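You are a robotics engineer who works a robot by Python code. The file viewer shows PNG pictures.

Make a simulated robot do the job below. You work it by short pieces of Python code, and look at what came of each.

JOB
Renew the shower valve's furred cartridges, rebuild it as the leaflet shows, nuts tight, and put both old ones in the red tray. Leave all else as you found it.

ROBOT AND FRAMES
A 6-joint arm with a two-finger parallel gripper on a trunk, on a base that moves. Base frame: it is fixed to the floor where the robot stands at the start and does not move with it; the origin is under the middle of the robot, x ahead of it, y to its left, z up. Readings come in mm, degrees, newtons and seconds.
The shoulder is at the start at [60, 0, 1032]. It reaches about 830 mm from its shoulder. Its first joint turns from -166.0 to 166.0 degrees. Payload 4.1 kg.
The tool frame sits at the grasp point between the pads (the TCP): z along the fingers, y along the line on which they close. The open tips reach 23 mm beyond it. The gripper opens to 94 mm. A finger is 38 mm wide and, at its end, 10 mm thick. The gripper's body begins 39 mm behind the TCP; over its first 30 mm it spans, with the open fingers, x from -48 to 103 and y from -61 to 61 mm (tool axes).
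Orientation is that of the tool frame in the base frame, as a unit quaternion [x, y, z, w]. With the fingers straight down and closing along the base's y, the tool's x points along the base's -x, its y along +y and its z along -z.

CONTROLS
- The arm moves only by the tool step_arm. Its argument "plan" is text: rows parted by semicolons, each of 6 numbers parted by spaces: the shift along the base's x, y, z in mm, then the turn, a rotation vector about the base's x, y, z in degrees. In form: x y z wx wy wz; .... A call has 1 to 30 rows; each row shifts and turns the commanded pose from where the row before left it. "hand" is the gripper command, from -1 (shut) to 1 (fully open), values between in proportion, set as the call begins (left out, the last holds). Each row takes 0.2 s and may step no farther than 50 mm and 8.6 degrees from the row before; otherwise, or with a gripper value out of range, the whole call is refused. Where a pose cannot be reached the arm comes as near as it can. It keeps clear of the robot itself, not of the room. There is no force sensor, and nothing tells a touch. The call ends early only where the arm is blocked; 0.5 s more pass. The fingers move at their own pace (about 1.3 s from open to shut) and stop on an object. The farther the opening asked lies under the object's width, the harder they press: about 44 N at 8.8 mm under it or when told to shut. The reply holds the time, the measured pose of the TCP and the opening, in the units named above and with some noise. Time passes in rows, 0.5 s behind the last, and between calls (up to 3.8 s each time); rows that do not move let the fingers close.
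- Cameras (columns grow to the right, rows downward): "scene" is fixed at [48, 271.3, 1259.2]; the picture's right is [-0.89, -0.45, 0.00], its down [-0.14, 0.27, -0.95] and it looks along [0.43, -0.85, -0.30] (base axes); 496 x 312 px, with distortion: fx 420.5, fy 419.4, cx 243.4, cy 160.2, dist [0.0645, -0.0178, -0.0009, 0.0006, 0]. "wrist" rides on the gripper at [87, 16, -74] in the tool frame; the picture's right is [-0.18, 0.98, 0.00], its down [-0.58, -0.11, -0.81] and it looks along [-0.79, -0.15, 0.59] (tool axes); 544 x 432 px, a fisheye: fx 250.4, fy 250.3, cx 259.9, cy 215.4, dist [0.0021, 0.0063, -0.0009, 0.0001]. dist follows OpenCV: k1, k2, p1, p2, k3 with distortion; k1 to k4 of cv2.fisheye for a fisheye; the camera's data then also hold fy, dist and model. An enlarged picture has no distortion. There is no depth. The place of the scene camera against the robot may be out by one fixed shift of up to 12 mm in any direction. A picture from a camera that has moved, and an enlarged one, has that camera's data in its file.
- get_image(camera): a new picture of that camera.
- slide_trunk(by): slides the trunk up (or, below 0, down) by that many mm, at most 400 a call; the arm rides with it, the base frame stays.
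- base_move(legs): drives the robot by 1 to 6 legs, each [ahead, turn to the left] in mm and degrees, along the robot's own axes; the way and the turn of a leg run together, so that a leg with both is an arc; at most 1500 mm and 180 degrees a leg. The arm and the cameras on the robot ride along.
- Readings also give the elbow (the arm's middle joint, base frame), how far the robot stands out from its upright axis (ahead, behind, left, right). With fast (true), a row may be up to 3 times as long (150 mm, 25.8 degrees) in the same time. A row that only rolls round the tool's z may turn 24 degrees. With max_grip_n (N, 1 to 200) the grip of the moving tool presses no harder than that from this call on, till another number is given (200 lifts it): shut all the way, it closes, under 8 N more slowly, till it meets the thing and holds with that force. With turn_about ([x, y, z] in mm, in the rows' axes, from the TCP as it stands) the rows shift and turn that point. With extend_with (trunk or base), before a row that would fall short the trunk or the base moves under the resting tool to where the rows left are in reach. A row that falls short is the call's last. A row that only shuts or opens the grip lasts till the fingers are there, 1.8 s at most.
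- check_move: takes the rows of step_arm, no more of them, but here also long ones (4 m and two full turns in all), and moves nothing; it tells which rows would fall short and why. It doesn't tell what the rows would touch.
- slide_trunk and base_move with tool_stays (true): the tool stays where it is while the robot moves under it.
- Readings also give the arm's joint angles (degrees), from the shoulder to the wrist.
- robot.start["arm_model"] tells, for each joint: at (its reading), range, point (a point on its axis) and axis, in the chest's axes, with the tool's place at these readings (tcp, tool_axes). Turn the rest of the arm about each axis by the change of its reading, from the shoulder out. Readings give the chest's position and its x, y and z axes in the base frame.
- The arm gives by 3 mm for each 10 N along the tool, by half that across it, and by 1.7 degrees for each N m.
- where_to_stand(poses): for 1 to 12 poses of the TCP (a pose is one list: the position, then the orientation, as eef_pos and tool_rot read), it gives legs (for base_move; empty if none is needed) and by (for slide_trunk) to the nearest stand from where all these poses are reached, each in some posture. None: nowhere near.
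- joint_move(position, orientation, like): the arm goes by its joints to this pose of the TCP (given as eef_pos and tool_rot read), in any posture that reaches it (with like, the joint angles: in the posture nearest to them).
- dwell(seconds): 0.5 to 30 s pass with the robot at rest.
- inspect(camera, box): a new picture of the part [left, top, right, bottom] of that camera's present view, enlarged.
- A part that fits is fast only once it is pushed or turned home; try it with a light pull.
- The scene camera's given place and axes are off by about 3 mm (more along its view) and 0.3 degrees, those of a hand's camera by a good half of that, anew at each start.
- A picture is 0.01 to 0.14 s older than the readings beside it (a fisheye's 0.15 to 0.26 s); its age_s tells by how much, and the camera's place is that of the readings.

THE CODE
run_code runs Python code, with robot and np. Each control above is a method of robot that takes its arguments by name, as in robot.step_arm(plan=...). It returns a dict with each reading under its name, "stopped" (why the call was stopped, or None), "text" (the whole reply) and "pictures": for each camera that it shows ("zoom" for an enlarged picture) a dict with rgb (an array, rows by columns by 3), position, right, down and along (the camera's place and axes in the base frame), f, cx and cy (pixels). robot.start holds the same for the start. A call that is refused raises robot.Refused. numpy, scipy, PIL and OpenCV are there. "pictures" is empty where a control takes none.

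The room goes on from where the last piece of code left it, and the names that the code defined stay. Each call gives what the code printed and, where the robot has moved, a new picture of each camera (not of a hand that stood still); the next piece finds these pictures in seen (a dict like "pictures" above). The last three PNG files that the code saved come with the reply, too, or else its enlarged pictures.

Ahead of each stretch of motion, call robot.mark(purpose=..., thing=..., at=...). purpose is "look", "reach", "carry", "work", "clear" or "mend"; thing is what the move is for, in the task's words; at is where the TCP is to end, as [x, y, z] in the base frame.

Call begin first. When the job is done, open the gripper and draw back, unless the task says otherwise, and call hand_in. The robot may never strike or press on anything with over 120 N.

Request:
begin()

```text
The code runs in /workdir/runs/start0.
t: 0.0
eef_pos: [145.7, -361.6, 1108.4]
tool_rot: [0.0, 1.0, -0.001, 0.0]
grip_width: 94.2
joint angles: [76.8, 0.4, 0.0, 105.8, 0.0, 73.8, -76.8]
elbow: [69.3, -36.1, 1341.9]
trunk travel left (down, up): [-462.0, 128.0]
robot x, y, heading: [4.0, -1.1, -0.2]
stands out: [255.0, 255.0, 268.0, 423.0]
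chest position: [-0.7, 0.3, 1032.5]
chest axes: [[1.0, 0.0, 0.0], [0.0, 1.0, 0.0], [0.0, 0.0, 1.0]]
at 0 s; pictures: scene, wrist
```

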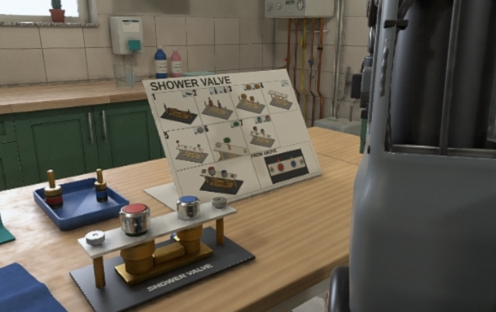

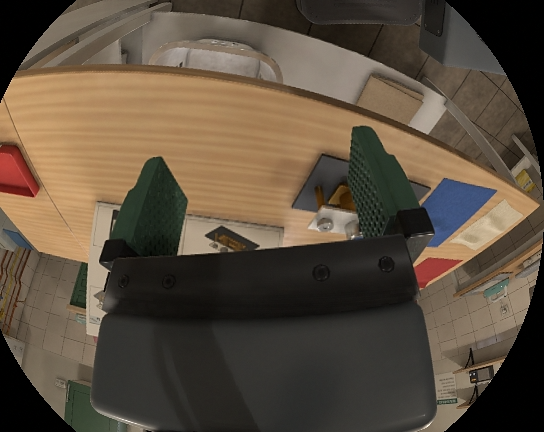

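```python
print(robot.start.keys())
print(robot.start['text'])
print(robot.start['arm_model'])
for k,v in robot.start['pictures'].items():
    print(k,{a:b for a,b in v.items() if a!='rgb'})
from PIL import Image
r=robot.inspect(camera='scene',box=[135,60,330,210]); Image.fromarray(r['pictures']['zoom']['rgb']).save('a.png'); print(r['text'], r['pictures']['zoom']['rgb'].shape)
r=robot.inspect(camera='scene',box=[60,180,270,312]); Image.fromarray(r['pictures']['zoom']['rgb']).save('b.png')
r=robot.inspect(camera='scene',box=[20,155,140,240]); Image.fromarray(r['pictures']['zoom']['rgb']).save('c.png')
```

```text
dict_keys(['stopped', 'text', 't', 'eef_pos', 'tool_rot', 'grip_width', 'joint angles', 'elbow', 'trunk travel left (down, up)', 'robot x, y, heading', 'stands out', 'chest position', 'chest axes', 'pictures', 'arm_model'])
t: 0.0
eef_pos: [145.7, -361.6, 1108.4]
tool_rot: [0.0, 1.0, -0.001, 0.0]
grip_width: 94.2
joint angles: [76.8, 0.4, 0.0, 105.8, 0.0, 73.8, -76.8]
elbow: [69.3, -36.1, 1341.9]
trunk travel left (down, up): [-462.0, 128.0]
robot x, y, heading: [4.0, -1.1, -0.2]
stands out: [255.0, 255.0, 268.0, 423.0]
chest position: [-0.7, 0.3, 1032.5]
chest axes: [[1.0, 0.0, 0.0], [0.0, 1.0, 0.0], [0.0, 0.0, 1.0]]
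{'at': [76.76, 0.4, 0.0, 105.76, 0.0, 73.84, -76.76], 'range': [[-164.0, 164.0], [-84.0, 118.0], [0.0, 0.0], [2.0, 147.0], [-164.0, 164.0], [-115.0, 115.0], [-172.0, 172.0]], 'point': [[60.0, 0.0, -160.8], [60.0, 0.0, 0.1], [60.2, -0.6, 93.7], [68.9, -37.4, 312.0], [94.9, -148.0, 316.8], [145.3, -362.1, 253.0], [145.3, -362.1, 183.0]], 'axis': [[0.0, 0.0, -1.0], [0.9734, 0.229, 0.0], [0.0, 0.0, 0.0], [0.9734, 0.229, 0.0], [0.22, -0.9349, -0.2784], [0.9734, 0.2291, -0.0001], [-0.0001, 0.0, -1.0]], 'slides': [False, False, False, False, False, False, False], 'tcp': [145.2, -362.1, 76.0], 'tool_axes': [[-1.0, 0.0, 0.0001], [0.0, 1.0, 0.0], [-0.0001, 0.0, -1.0]]}
scene {'position': array([  48. ,  271.3, 1259.2]), 'right': array([-0.8909, -0.4541,  0.    ]), 'down': array([-0.1377,  0.2702, -0.9529]), 'along': array([ 0.4328, -0.849 , -0.3033]), 'f': 420.5, 'cx': 243.4, 'cy': 160.2, 'fy': 419.4, 'dist': array([ 0.0645, -0.0178, -0.0009,  0.0006,  0.    ]), 'model': 'radial', 'age_s': 0.075}
wrist {'position': array([  56.3, -345.5, 1183.3]), 'right': array([0.1827, 0.9832, 0.001 ]), 'down': array([ 0.5805, -0.1087,  0.807 ]), 'along': array([ 0.7935, -0.1469, -0.5905]), 'f': 250.4, 'cx': 259.9, 'cy': 215.4, 'fy': 250.3, 'dist': array([ 0.0021,  0.0063, -0.0009,  0.0001]), 'model': 'fisheye', 'age_s': 0.256}
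2.08 times; it has an f, cx and cy of its own (312, 496, 3)
at 0 s; pictures: a.png, b.png, c.png
```

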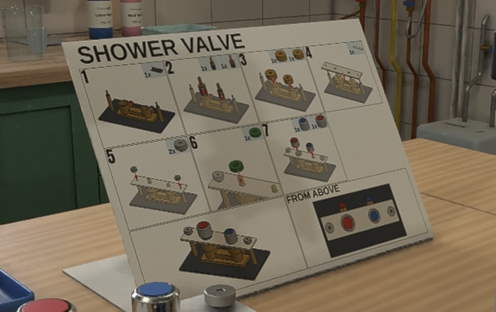

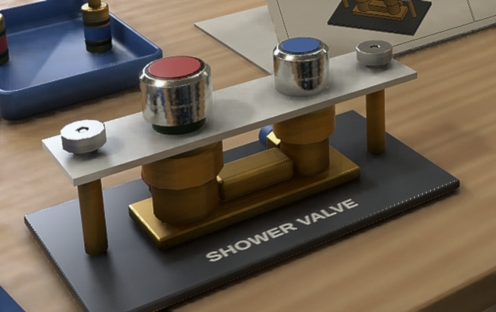

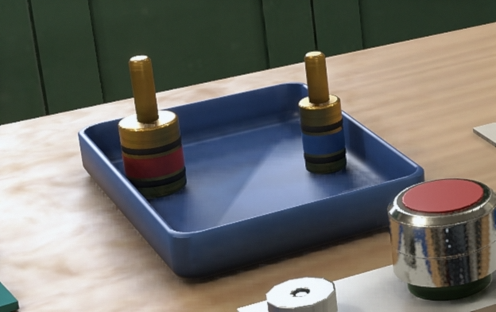

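```python
def zoom(cam,box,name,scale=2):
    r=robot.inspect(camera=cam,box=box); z=r['pictures']['zoom']
    im=Image.fromarray(z['rgb']); 
    if scale!=1: im=im.resize((im.width*scale,im.height*scale),Image.BICUBIC)
    im.save(name); return z
zoom('scene',[148,82,232,134],'a.png')
zoom('scene',[222,72,306,126],'b.png')
zoom('scene',[162,118,246,172],'c.png')
```

```text
at 0 s; pictures: a.png, b.png, c.png
```

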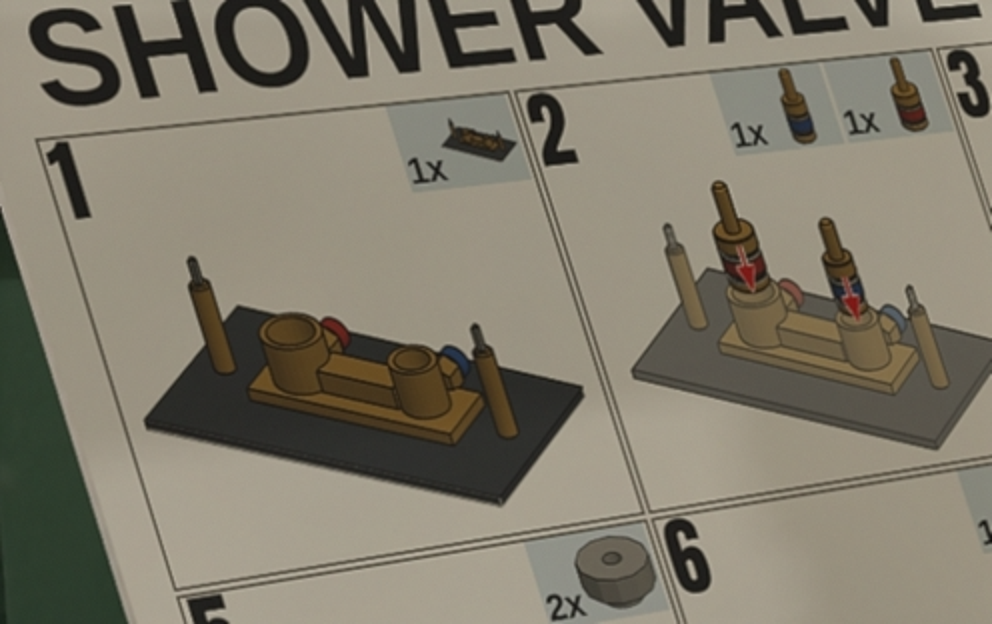

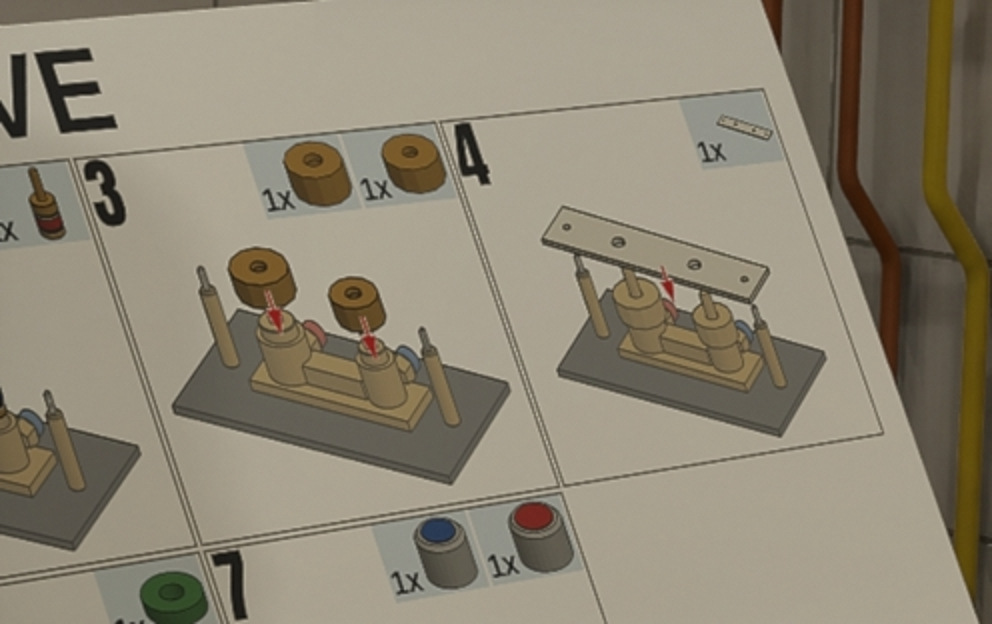

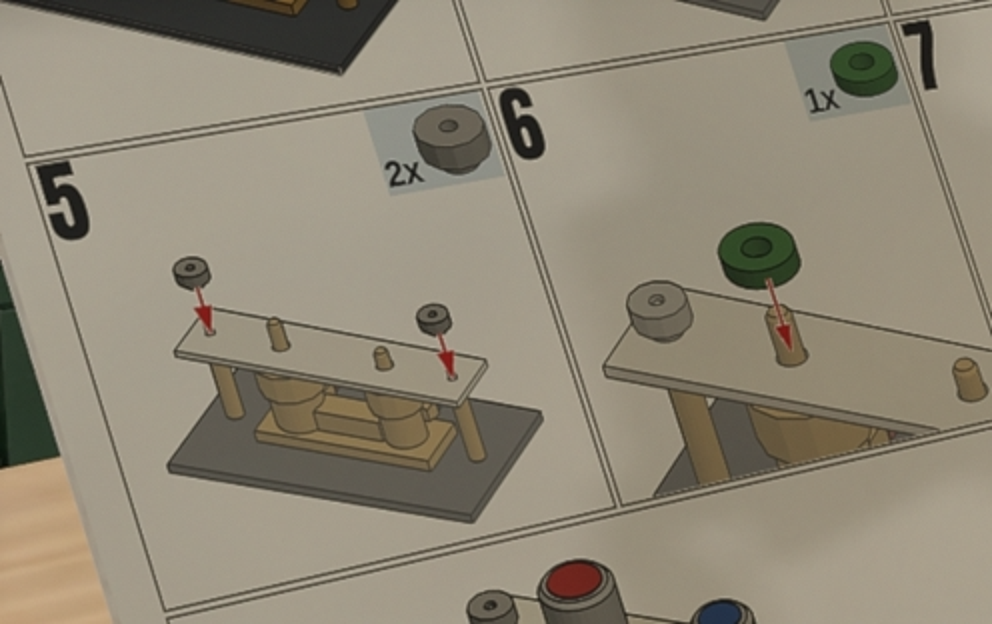

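```python
zoom('scene',[215,108,299,162],'a.png')
zoom('scene',[240,140,324,194],'b.png')
zoom('scene',[175,152,259,206],'c.png')
```

```text
at 0 s; pictures: a.png, b.png, c.png
```

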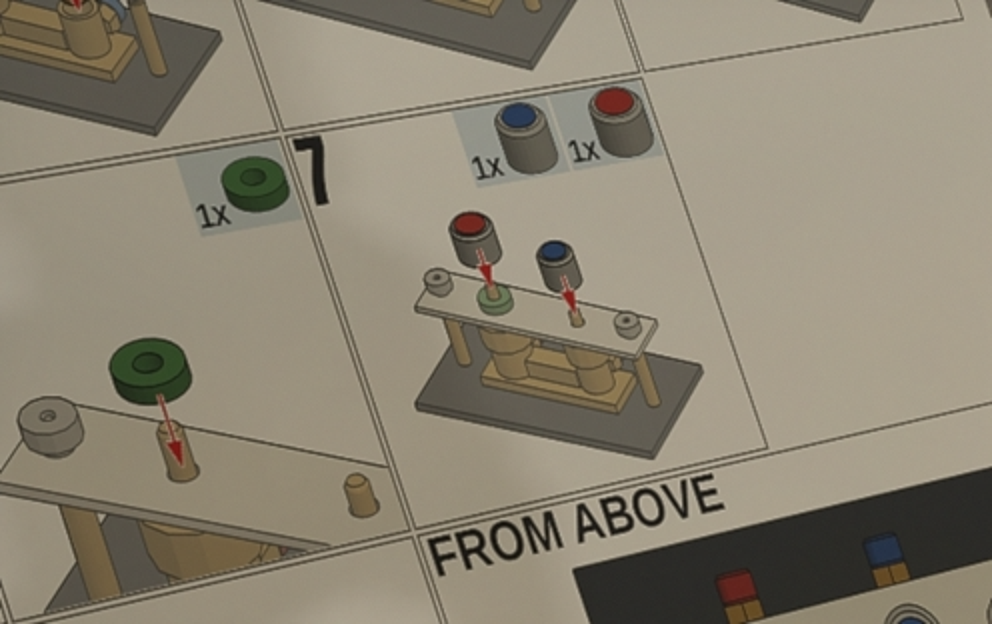

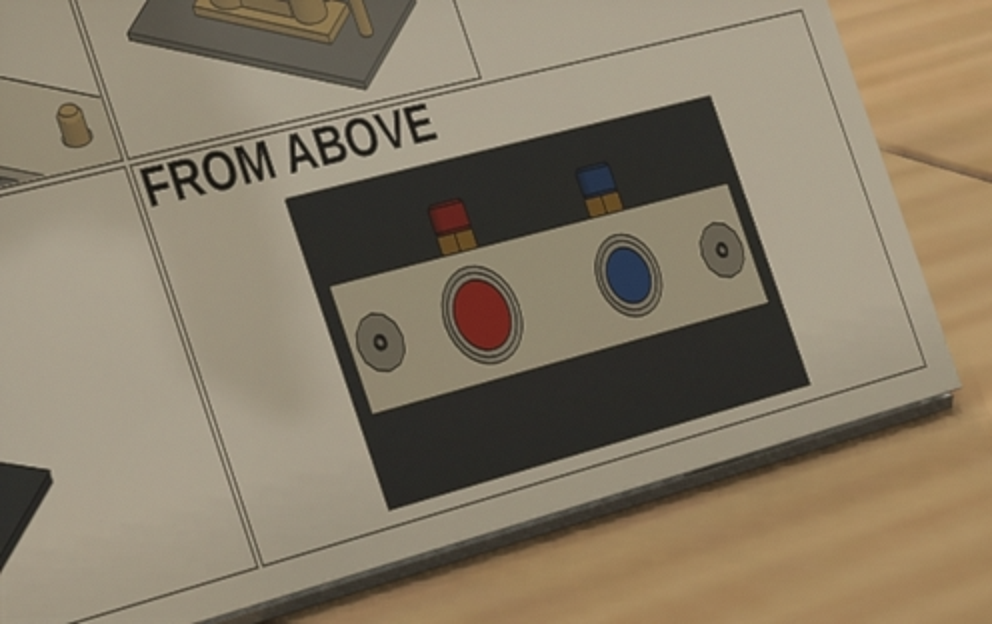

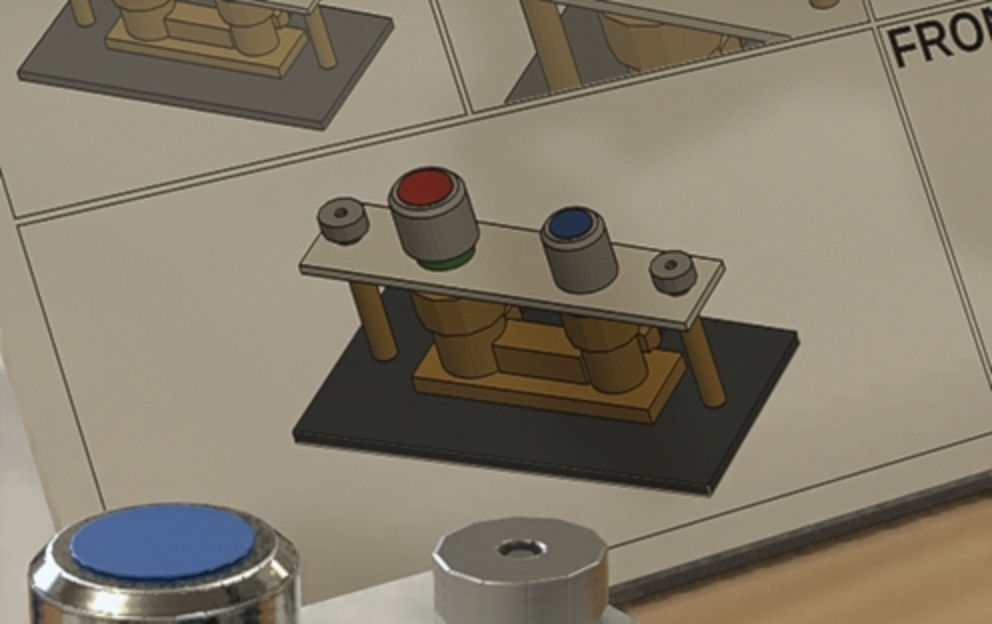

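```python
r=robot.get_image(camera='wrist'); W0=r['pictures']['wrist']
Image.fromarray(W0['rgb']).resize((1088,864),Image.BICUBIC).save('a.png')
r=robot.get_image(camera='scene'); S0=r['pictures']['scene']
Image.fromarray(S0['rgb']).resize((1240,780),Image.BICUBIC).save('b.png')
z=zoom('wrist',[400,150,544,300],'c.png')
print({a:b for a,b in z.items() if a!='rgb'})
```

```text
{'position': array([  56.3, -345.5, 1183.3]), 'right': array([0.1827, 0.9832, 0.001 ]), 'down': array([ 0.5805, -0.1087,  0.807 ]), 'along': array([ 0.7935, -0.1469, -0.5905]), 'f': 126.8, 'cx': 271.8, 'cy': 271.8, 'age_s': 0.256}
at 0 s; pictures: a.png, b.png, c.png
```

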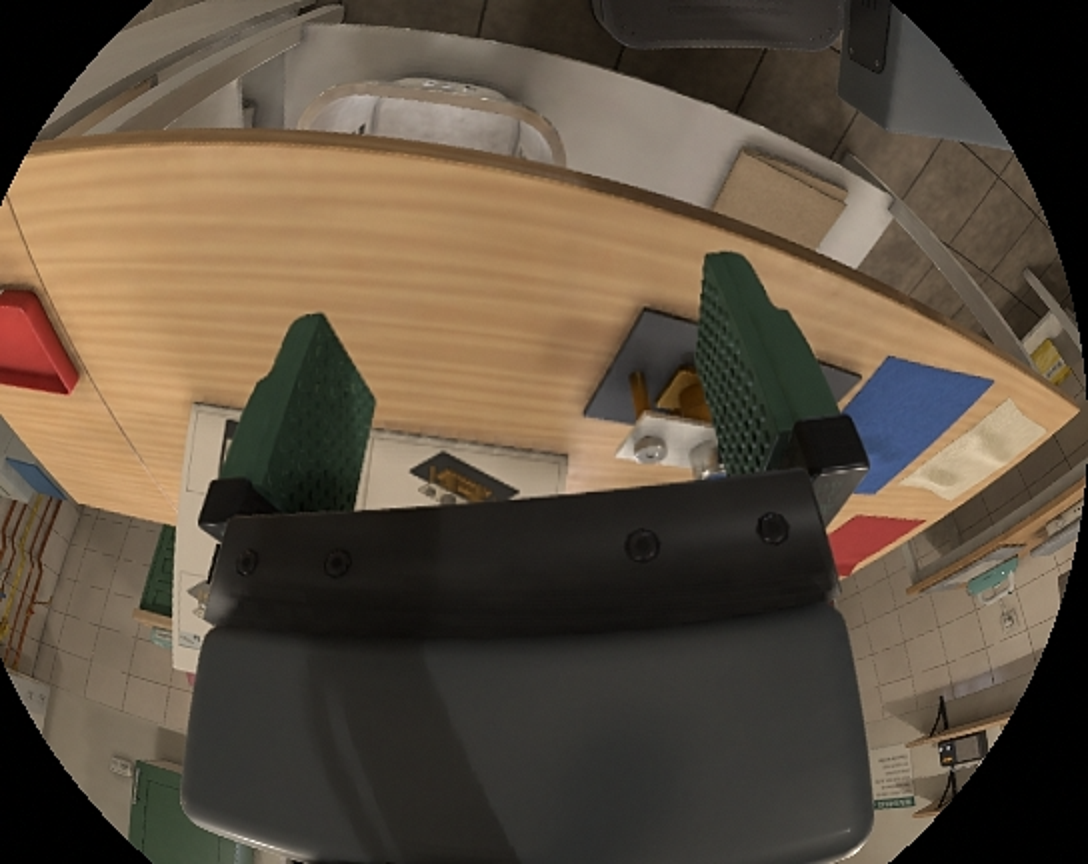

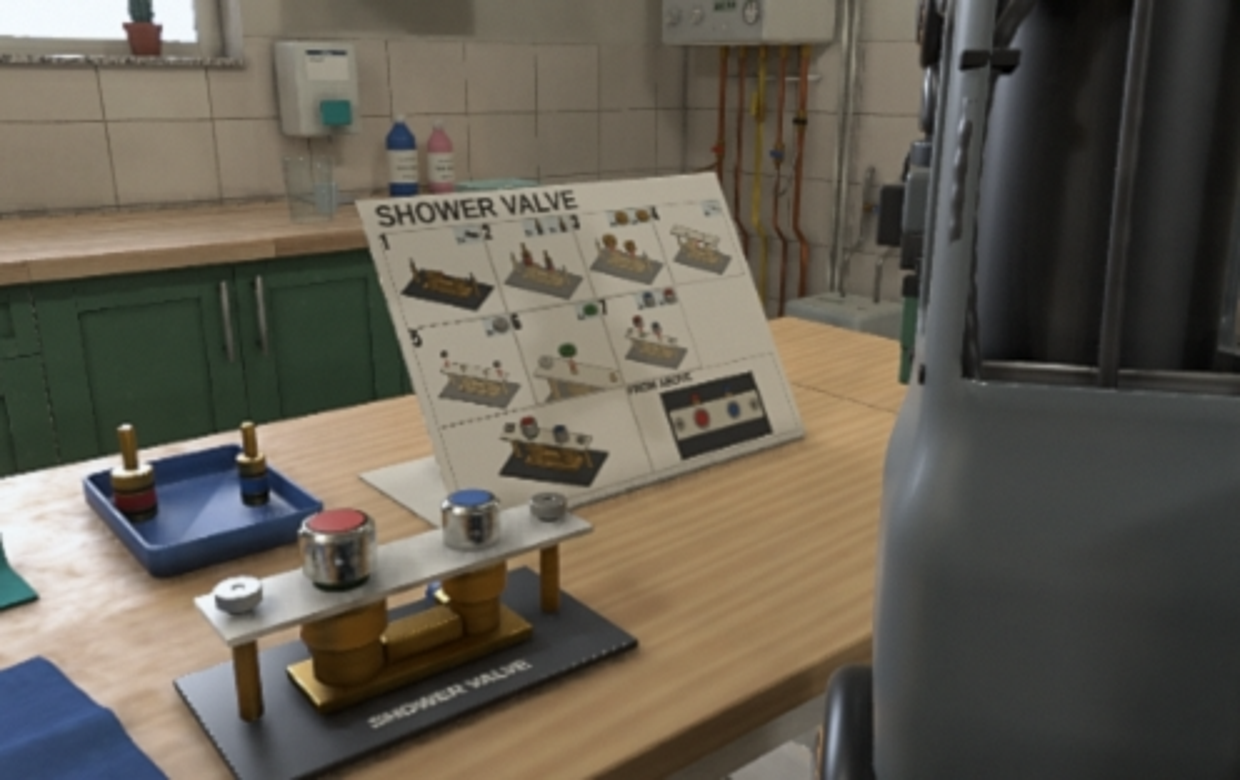

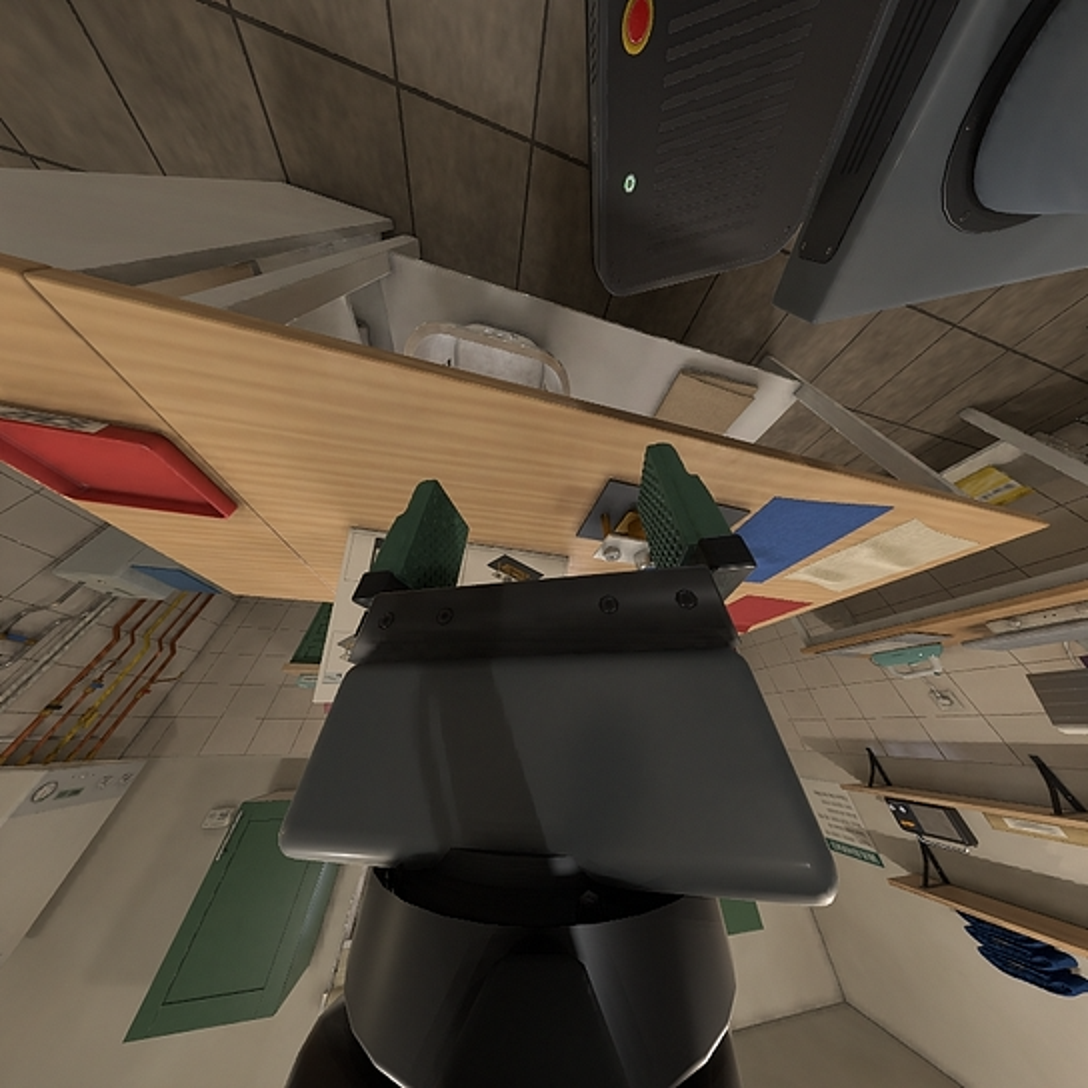

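```python
import cv2
from scipy.spatial.transform import Rotation as Rot
from scipy.optimize import least_squares
np.set_printoptions(precision=1,suppress=True,linewidth=160)
def camR(c):
    M=np.stack([c['right'],c['down'],c['along']],1).astype(float)
    u,s,vt=np.linalg.svd(M); return u@vt
def Kof(c): return np.array([[c['f'],0,c['cx']],[0,c.get('fy',c['f']),c['cy']],[0,0,1.]])
def ray(c,uv):
    uv=np.array(uv,float).reshape(-1,1,2); m=c.get('model')
    if m=='fisheye':
        p=(uv[:,0]-[c['cx'],c['cy']])/[c['f'],c['fy']]; td=np.linalg.norm(p,axis=1); k=c['dist']; th=td.copy()
        for _ in range(20): th=td/(1+k[0]*th**2+k[1]*th**4+k[2]*th**6+k[3]*th**8)
        d=np.c_[p/np.maximum(td,1e-9)[:,None]*np.sin(th)[:,None],np.cos(th)]
    else:
        if m=='radial': p=cv2.undistortPoints(uv,Kof(c),np.array(c['dist'],float))[:,0]
        else: p=(uv[:,0]-[c['cx'],c['cy']])/[c['f'],c.get('fy',c['f'])]
        d=np.c_[p,np.ones(len(p))]; d/=np.linalg.norm(d,axis=1)[:,None]
    d=d@camR(c).T
    return d[0] if len(d)==1 else d
def proj(c,P):
    P=np.array(P,float).reshape(-1,3); q=(P-c['position'])@camR(c); m=c.get('model')
    if m=='fisheye':
        r=np.linalg.norm(q[:,:2],axis=1); th=np.arctan2(r,q[:,2]); k=c['dist']
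        td=th*(1+k[0]*th**2+k[1]*th**4+k[2]*th**6+k[3]*th**8)
        p=q[:,:2]/np.maximum(r,1e-9)[:,None]*td[:,None]
        o=p*[c['f'],c['fy']]+[c['cx'],c['cy']]
    elif m=='radial':
        o=cv2.projectPoints(q,np.zeros(3),np.zeros(3),Kof(c),np.array(c['dist'],float))[0][:,0]
    else: o=q[:,:2]/q[:,2:]*[c['f'],c.get('fy',c['f'])]+[c['cx'],c['cy']]
    return o[0] if len(o)==1 else o
def onz(c,uv,z):
    d=ray(c,uv).reshape(-1,3); t=(z-c['position'][2])/d[:,2]; o=c['position']+d*t[:,None]
    return o[0] if len(o)==1 else o
def tri(obs):
    A=np.zeros((3,3)); b=np.zeros(3)
    for c,uv in obs:
        d=ray(c,uv); M=np.eye(3)-np.outer(d,d); A+=M; b+=M@c['position']
    P=np.linalg.solve(A,b)
    return P,[float(np.round(np.linalg.norm(np.cross(P-c['position'],ray(c,uv))),1)) for c,uv in obs]
print('nut right',tri([(S0,(548/2.5,499/2.5)),(W0,(650/2,452/2))]))
print('base corner near right',tri([(S0,(637/2.5,642/2.5)),(W0,(646/2,308/2))]))
print('base corner far right',tri([(S0,(527/2.5,567/2.5)),(W0,(585/2,412/2))]))
print('leaflet bl',tri([(S0,(803/2.5,436/2.5)),(W0,(194/2,404/2))]))
z=zoom('wrist',[280,140,380,250],'a.png');print({a:b for a,b in z.items() if a!='rgb'})
z=zoom('wrist',[405,165,505,295],'b.png');print({a:b for a,b in z.items() if a!='rgb'})
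z=zoom('wrist',[10,130,70,210],'c.png');print({a:b for a,b in z.items() if a!='rgb'})
```

```text
nut right (array([ 386.8, -303.9,  974.1]), [2.0, 2.0])
base corner near right (array([ 313.8, -294. ,  889. ]), [1.2, 1.2])
base corner far right (array([ 435.1, -352.3,  890.1]), [1.9, 1.9])
leaflet bl (array([ 341.2, -754.7,  886.9]), [0.5, 0.5])
{'position': array([  56.3, -345.5, 1183.3]), 'right': array([0.2, 1. , 0. ]), 'down': array([ 0.6, -0.1,  0.8]), 'along': array([ 0.8, -0.1, -0.6]), 'f': 1113.2, 'cx': -72.2, 'cy': 375.7, 'age_s': 0.256}
{'position': array([  56.3, -345.5, 1183.3]), 'right': array([0.2, 1. , 0. ]), 'down': array([ 0.6, -0.1,  0.8]), 'along': array([ 0.8, -0.1, -0.6]), 'f': 606.1, 'cx': -396.7, 'cy': 212.5, 'age_s': 0.256}
{'position': array([  56.3, -345.5, 1183.3]), 'right': array([0.2, 1. , 0. ]), 'down': array([ 0.6, -0.1,  0.8]), 'along': array([ 0.8, -0.1, -0.6]), 'f': 789.3, 'cx': 1288.4, 'cy': 502.7, 'age_s': 0.256}
at 0 s; pictures: a.png, b.png, c.png
```

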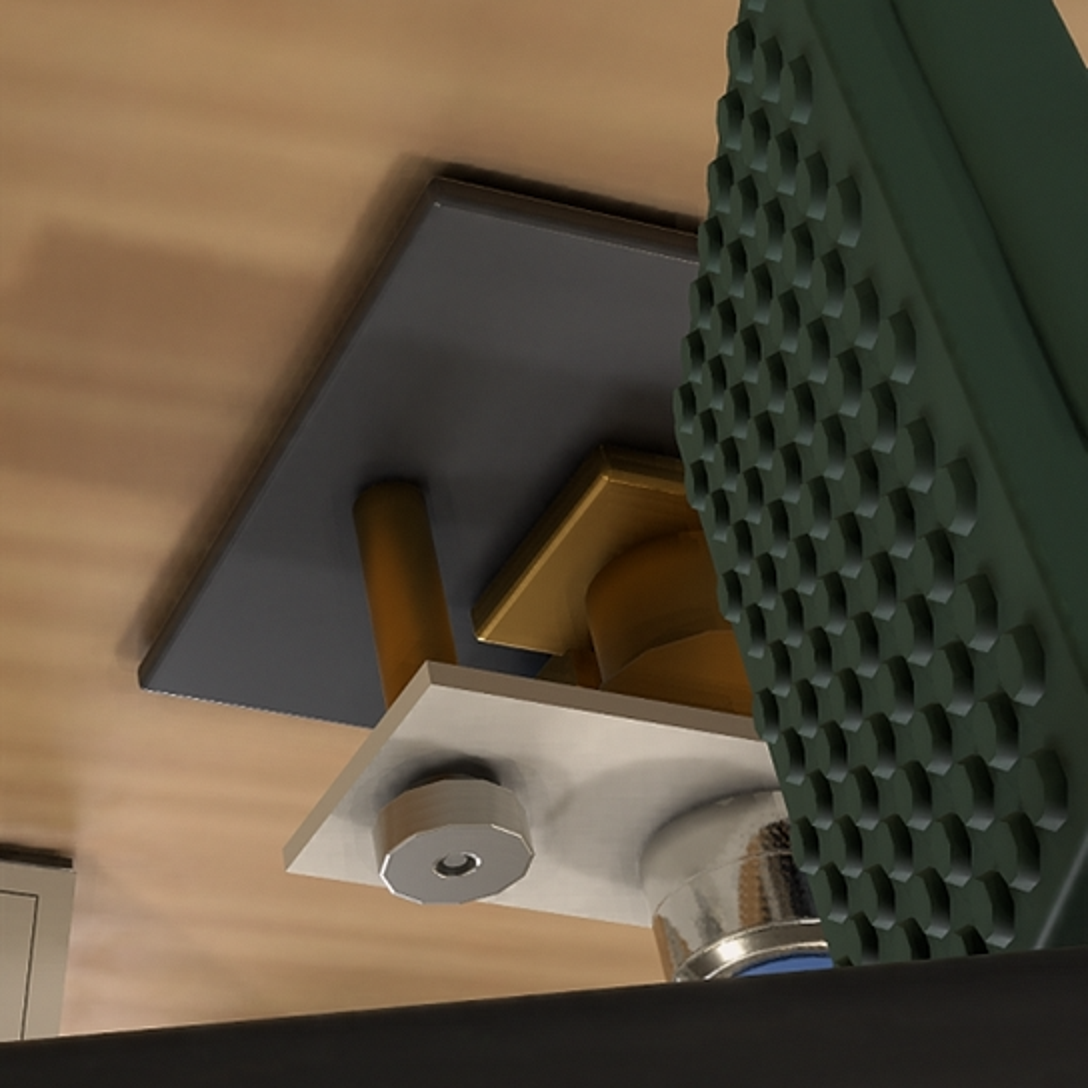

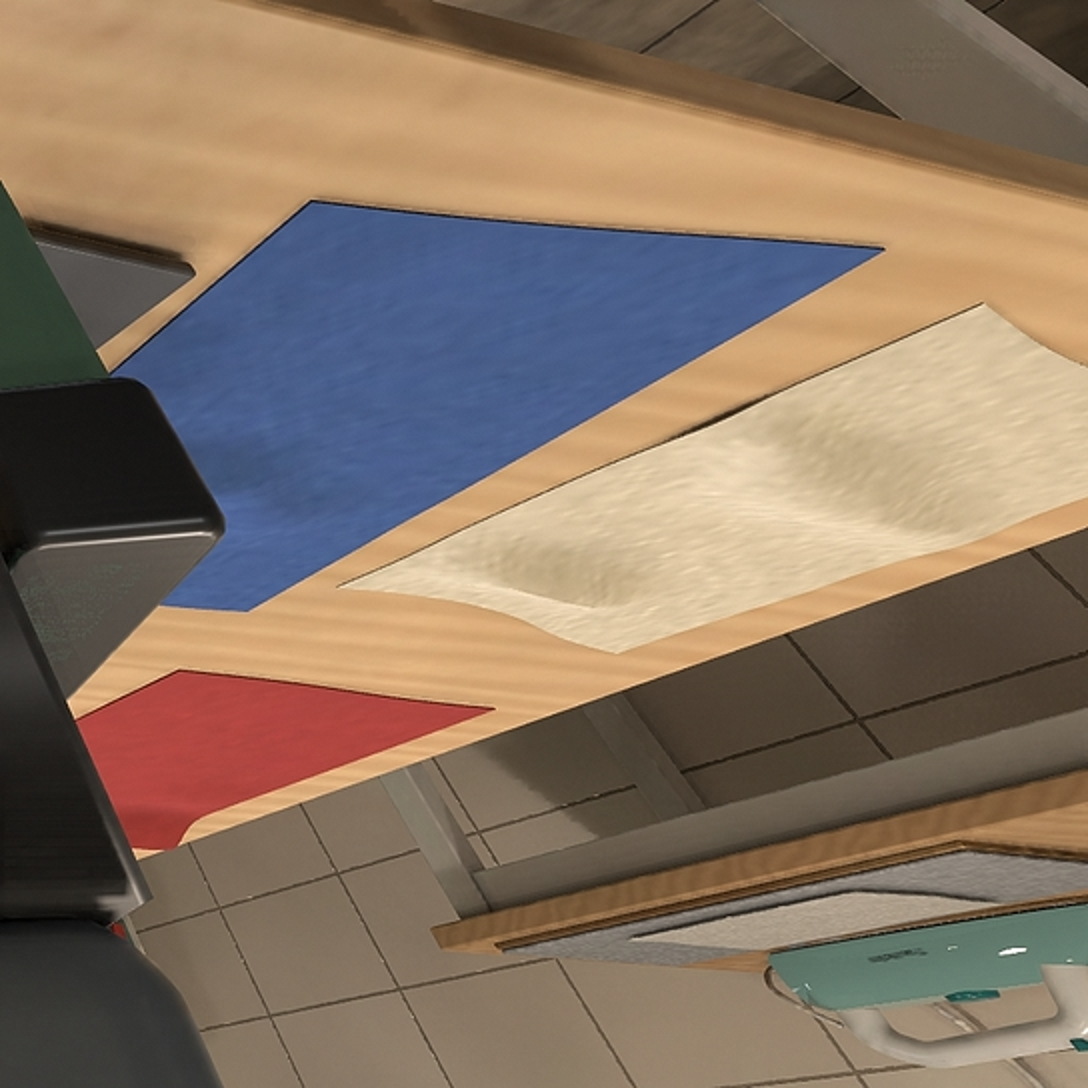

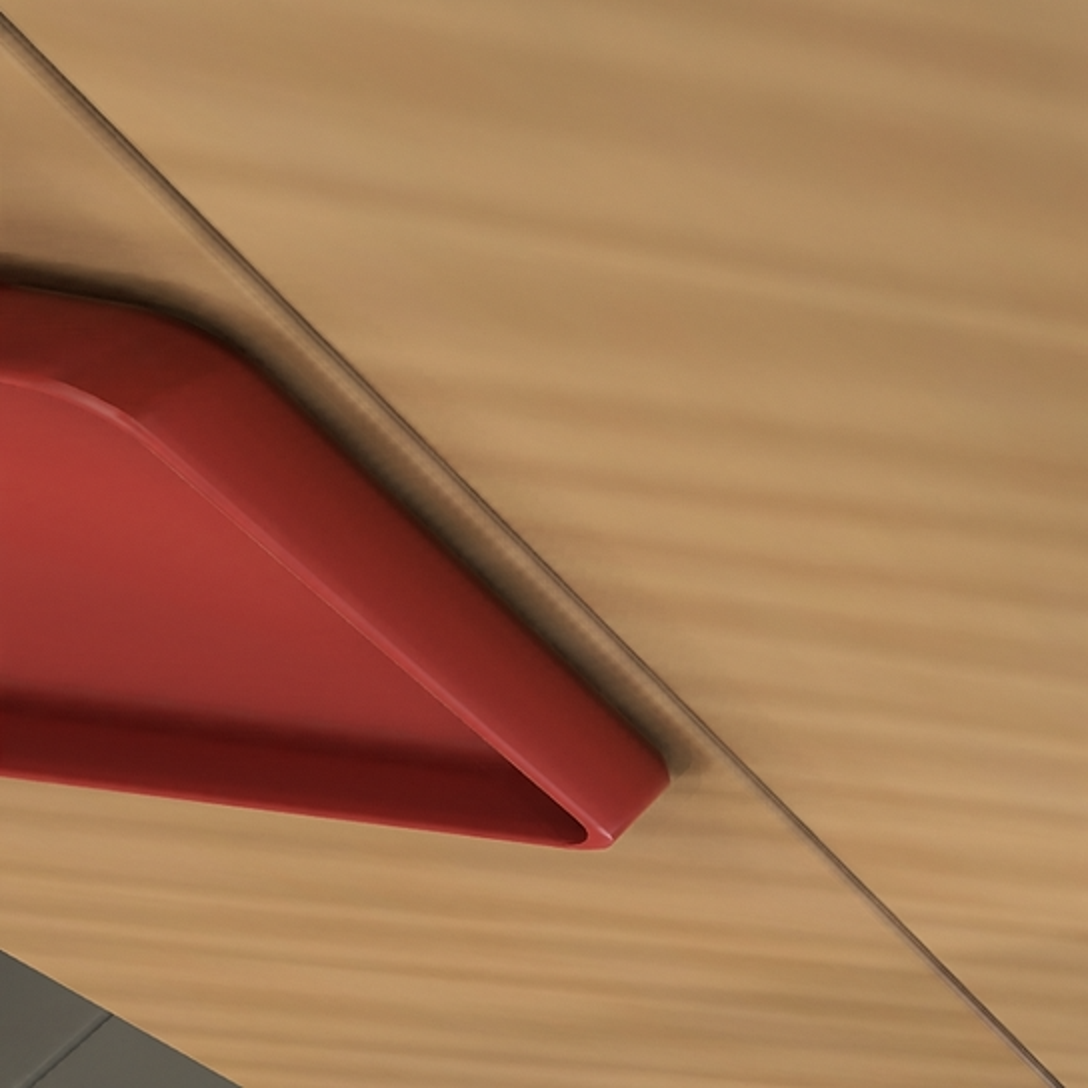

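```python
def topmap(c,z,xr,yr,res=1.0):
    xs=np.arange(xr[1],xr[0],-res); ys=np.arange(yr[1],yr[0],-res)
    X,Y=np.meshgrid(xs,ys,indexing='ij'); P=np.stack([X,Y,np.full_like(X,z)],-1).reshape(-1,3)
    uv=proj(c,P).reshape(X.shape+(2,)).astype(np.float32)
    if c.get('model')!='fisheye':
        bad=(((P-c['position'])@camR(c))[:,2]<50).reshape(X.shape); uv[bad]=-10
    im=cv2.remap(c['rgb'],uv[...,0],uv[...,1],cv2.INTER_CUBIC)
    step=100 if res>=0.7 else (50 if res>0.3 else 20)
    for x in np.arange(np.ceil(xr[0]/step)*step,xr[1],step):
        i=int((xr[1]-x)/res); cv2.line(im,(0,i),(im.shape[1],i),(0,255,255),1); cv2.putText(im,str(int(x)),(2,i-2),0,0.45,(255,255,255),1)
    for y in np.arange(np.ceil(yr[0]/step)*step,yr[1],step):
        j=int((yr[1]-y)/res); cv2.line(im,(j,0),(j,im.shape[0]),(0,255,255),1); cv2.putText(im,str(int(y)),(j+2,12),0,0.45,(255,255,255),1)
    return im
Image.fromarray(topmap(W0,885,(-200,1100),(-1400,600),1.5)).save('a.png')
Image.fromarray(topmap(S0,885,(-200,1100),(-1400,600),1.5)).save('b.png')
```

```text
at 0 s; pictures: a.png, b.png
```

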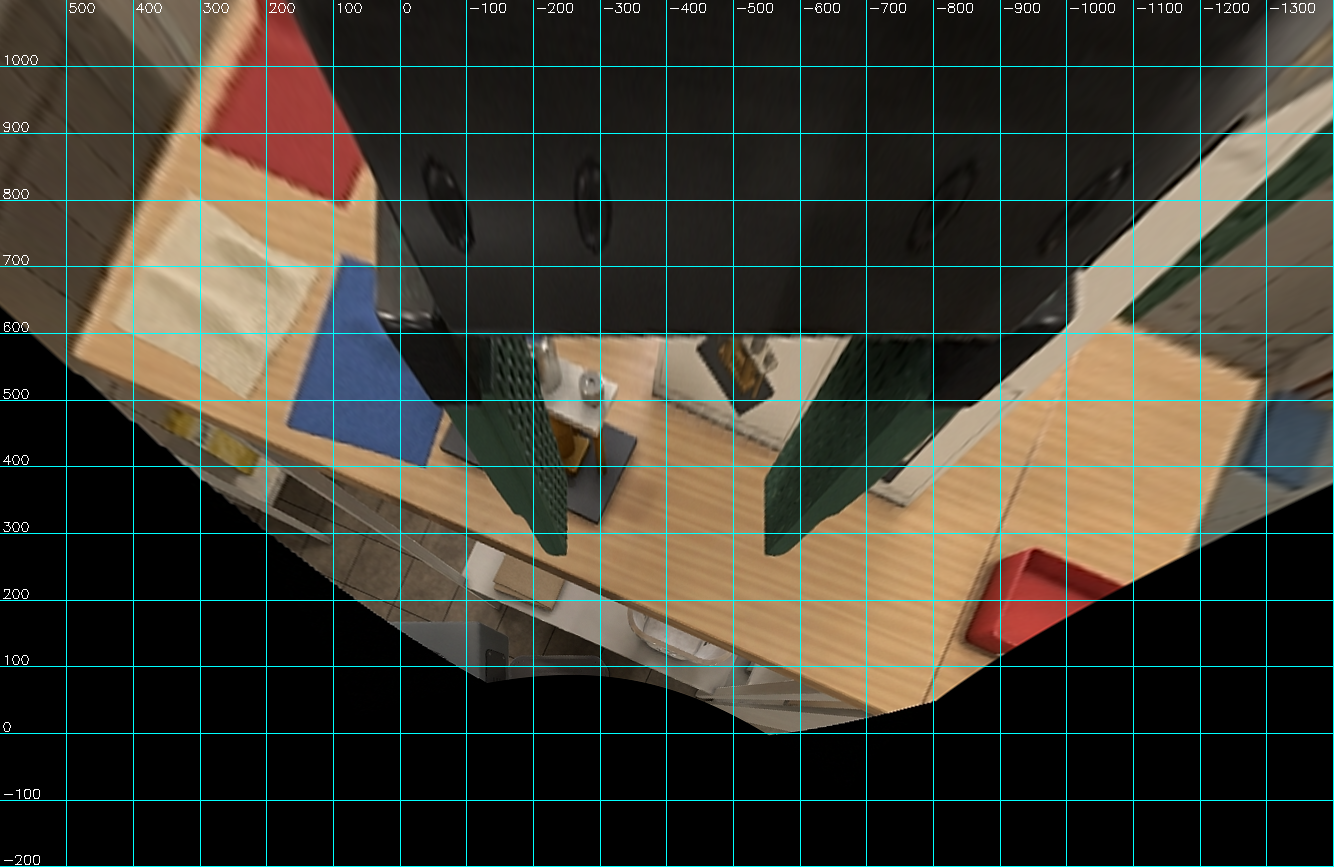

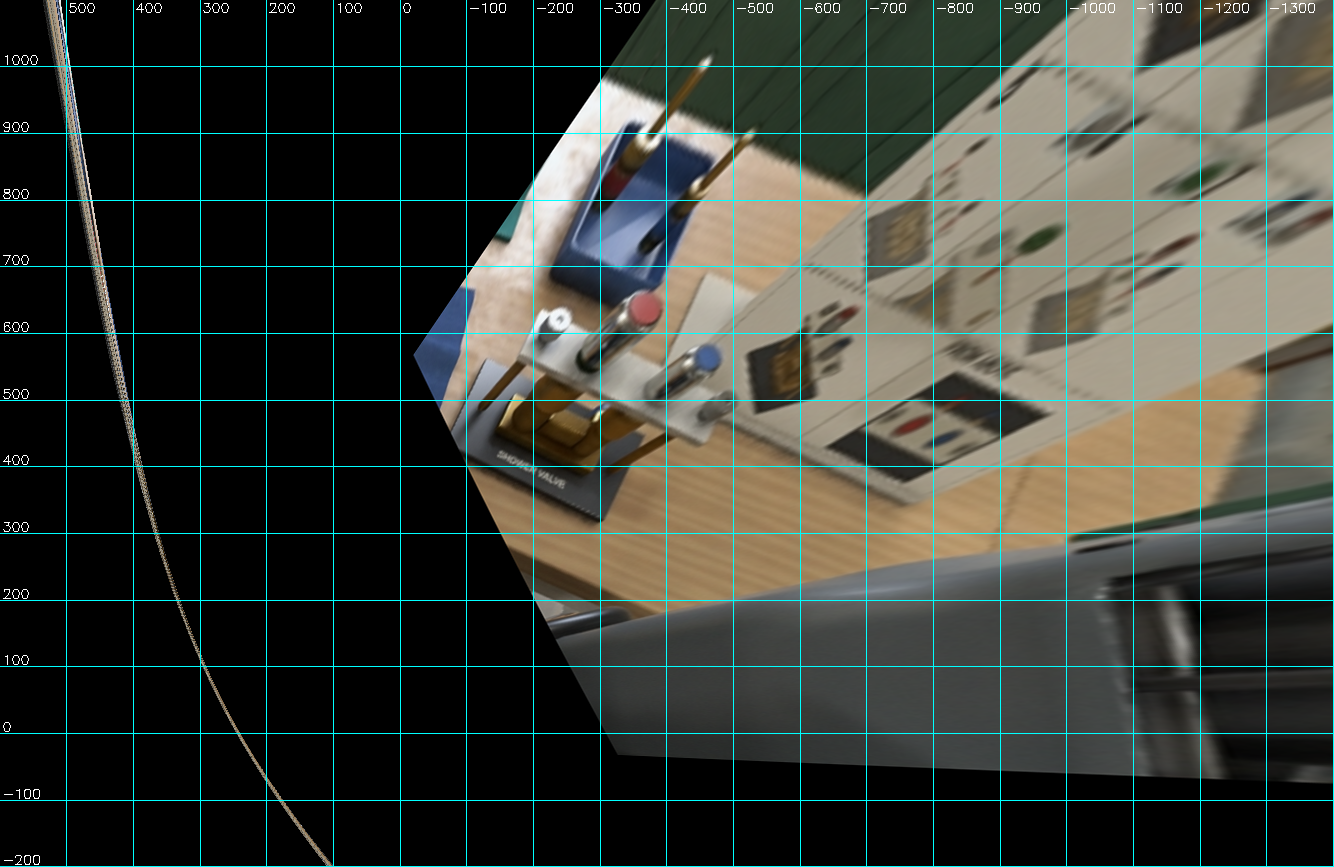

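```python
ZW=zoom('wrist',[280,140,380,250],'w.png')
ZA=zoom('scene',[170,188,254,241],'a.png')
ZB=zoom('scene',[72,198,156,262],'b.png')
ZC=zoom('scene',[28,162,132,234],'c.png')
for z in (ZA,ZB,ZC): print(z['rgb'].shape,z['f'],z['cx'],z['cy'])
```

```text
(312, 496, 3) 2470.7 432.1 -163.8
(312, 496, 3) 2050.1 873.6 -183.4
(312, 496, 3) 1825.1 949.1 -7.9
at 0 s; pictures: a.png, b.png, c.png
```

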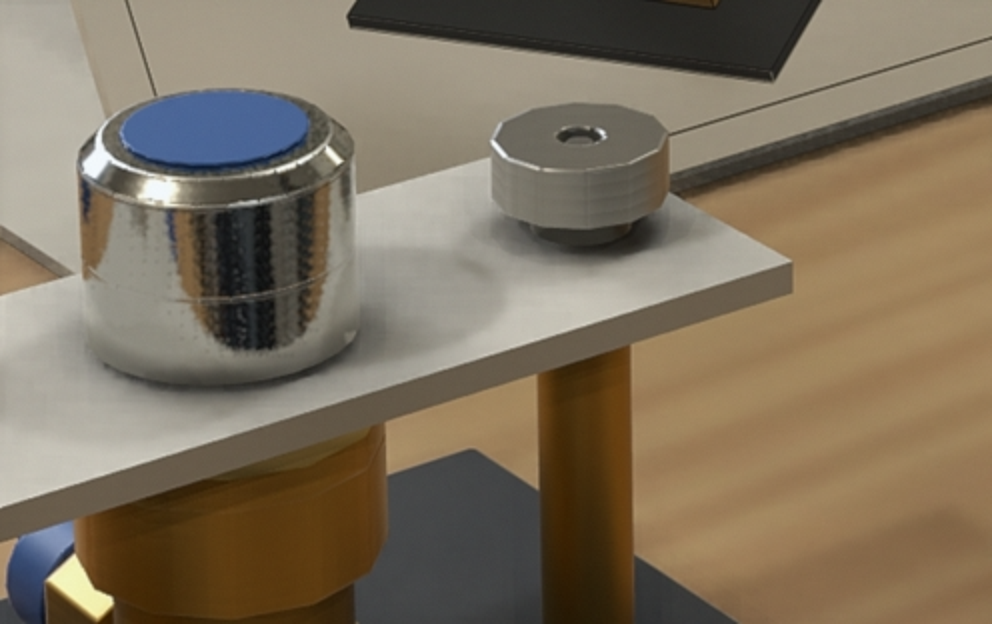

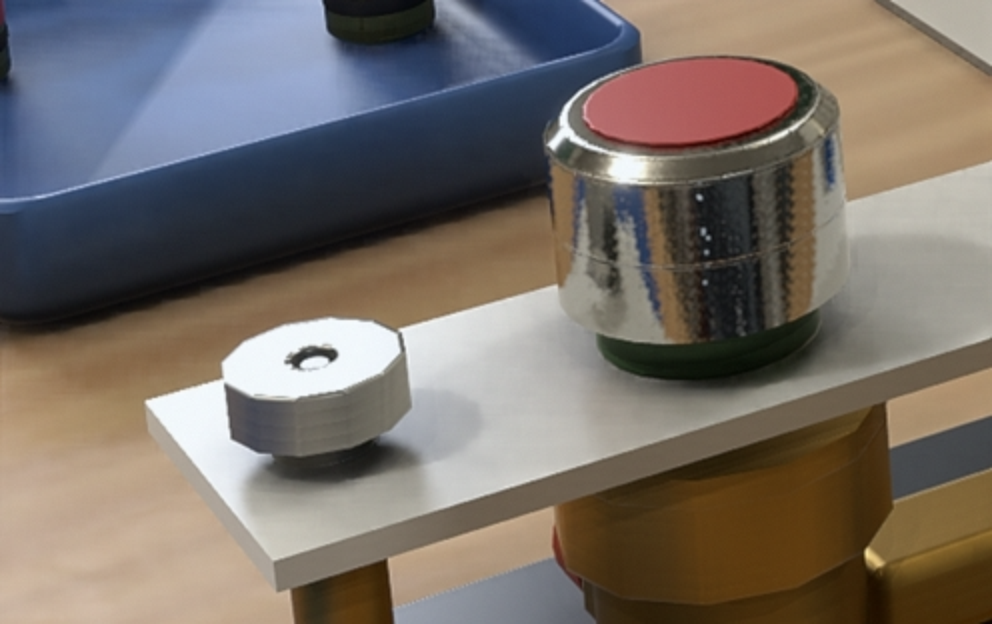

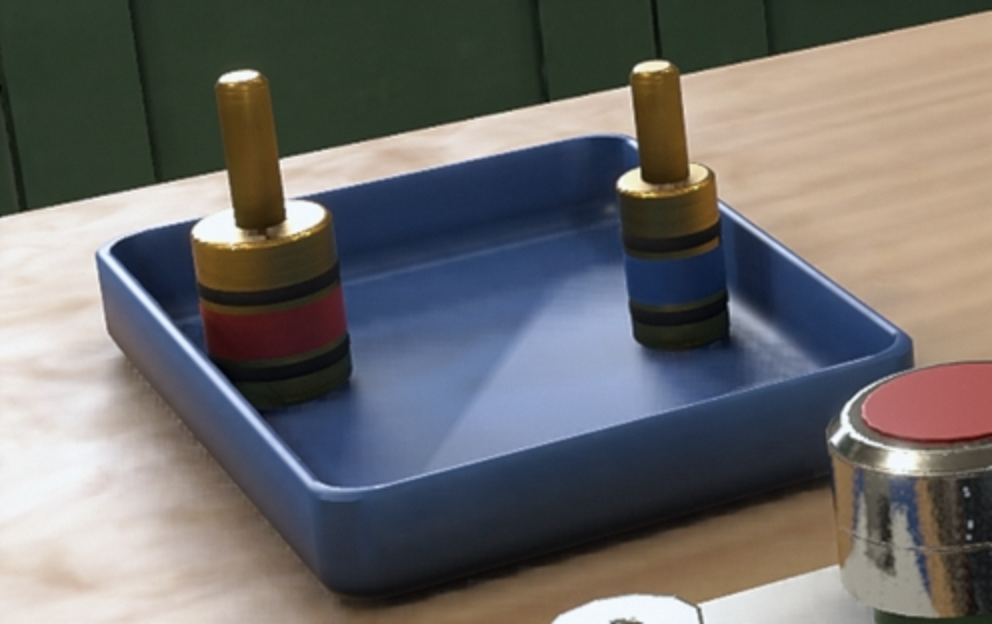

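```python
h=lambda x,y,s=2:((x+0.5)/s-0.5,(y+0.5)/s-0.5)
print('nutR top',tri([(ZA,h(579,135)),(ZW,h(456,862))]))
print('plate nearR top',tri([(ZA,h(792,263)),(ZW,h(430,682))]))
print('plate nearR bot',tri([(ZA,h(792,293)),(ZW,h(428,660))]))
print('base farR top',tri([(ZA,h(472,450)),(ZW,h(141,687))]))
zp=958
for n,c,p in [('nearR',ZA,(792,263)),('nearL',ZB,(274,561)),('farL',ZB,(146,402)),('farR',ZW,(286,870)),('nearR w',ZW,(430,682))]: print(n,onz(c,h(*p),zp))
print('nutL',onz(ZB,h(312,357),973),'nutR',onz(ZA,h(579,135),973))
for zt in (883,887):
    print('red cart',onz(ZC,h(282,378),zt+3),'blue',onz(ZC,h(680,328),zt+3),'tray near-left',onz(ZC,h(340,598),zt))
```

```text
nutR top (array([ 386.9, -302.9,  975.7]), [1.0, 1.0])
plate nearR top (array([ 353.6, -305.8,  961.5]), [0.6, 0.6])
plate nearR bot (array([ 353.5, -305.5,  957. ]), [0.6, 0.6])
base farR top (array([ 438.8, -354.1,  890.7]), [0.8, 0.8])
nearR [ 358.1 -313.7  958. ]
nearL [467.1 -91.4 958. ]
farL [ 520.  -116.9  958. ]
farR [ 410.  -330.2  958. ]
nearR w [ 357.3 -305.3  958. ]
nutL [ 485.4 -118.7  973. ] nutR [ 391.8 -310.3  973. ]
red cart [ 795.  -297.5  886. ] blue [ 729.3 -367.   886. ] tray near-left [ 689.4 -223.7  883. ]
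red cart [ 787.  -291.4  890. ] blue [ 722.  -360.1  890. ] tray near-left [ 682.6 -218.4  887. ]
at 0 s; pictures: none, as the robot has not moved
```

```python
def Rtool(yaw,tilt=0):
    # yaw: heading of -tool x ; tilt>0: fingers lean toward the heading
    R0=Rot.from_matrix(np.array([[-1,0,0],[0,1,0],[0,0,-1.]]).T)
    return Rot.from_euler('z',yaw,degrees=True)*Rot.from_euler('y',-tilt,degrees=True)*R0
def pose(p,yaw,tilt=0): return [float(x) for x in p]+[float(x) for x in Rtool(yaw,tilt).as_quat()]
print(Rtool(-26,30).as_matrix().round(2).tolist())
def ws(name,ps):
    try:
        r=robot.where_to_stand(poses=ps); print(name,'|',r['text'].replace('\n',' ; '))
    except Exception as e: print(name,e)
valve=[pose((387,-303,990),-26),pose((480,-112,990),-26),pose((430,-205,1080),-26)]
ws('valve',valve)
for t in (0,15,30,45,60):
    ws('cart %d'%t,[pose((790,-294,950),-26,t),pose((725,-363,950),-26,t)])
ws('red',[pose((200,-950,950),-26)])
for t in (0,30,45,60):
    ws('all %d'%t,valve+[pose((790,-294,950),-26,t),pose((725,-363,950),-26,t),pose((200,-930,950),-80,t)])
```

```text
[[-0.78, 0.44, 0.45], [0.38, 0.9, -0.22], [-0.5, 0.0, -0.87]]
valve | legs: [] ; by: 0.0
cart 0 | legs: None ; by: None
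cart 15 | legs: None ; by: None
cart 30 | legs: None ; by: None
cart 45 | legs: None ; by: None
cart 60 | legs: [[0.0, 45.0], [106.1, 0.0], [0.0, -60.0]] ; by: 0.0
red | legs: [[0.0, 66.0], [-738.7, 0.0], [0.0, -81.0]] ; by: 0.0
all 0 | legs: None ; by: None
all 30 | legs: None ; by: None
all 45 | legs: None ; by: None
all 60 | legs: None ; by: None
at 0 s; pictures: scene, wrist
```

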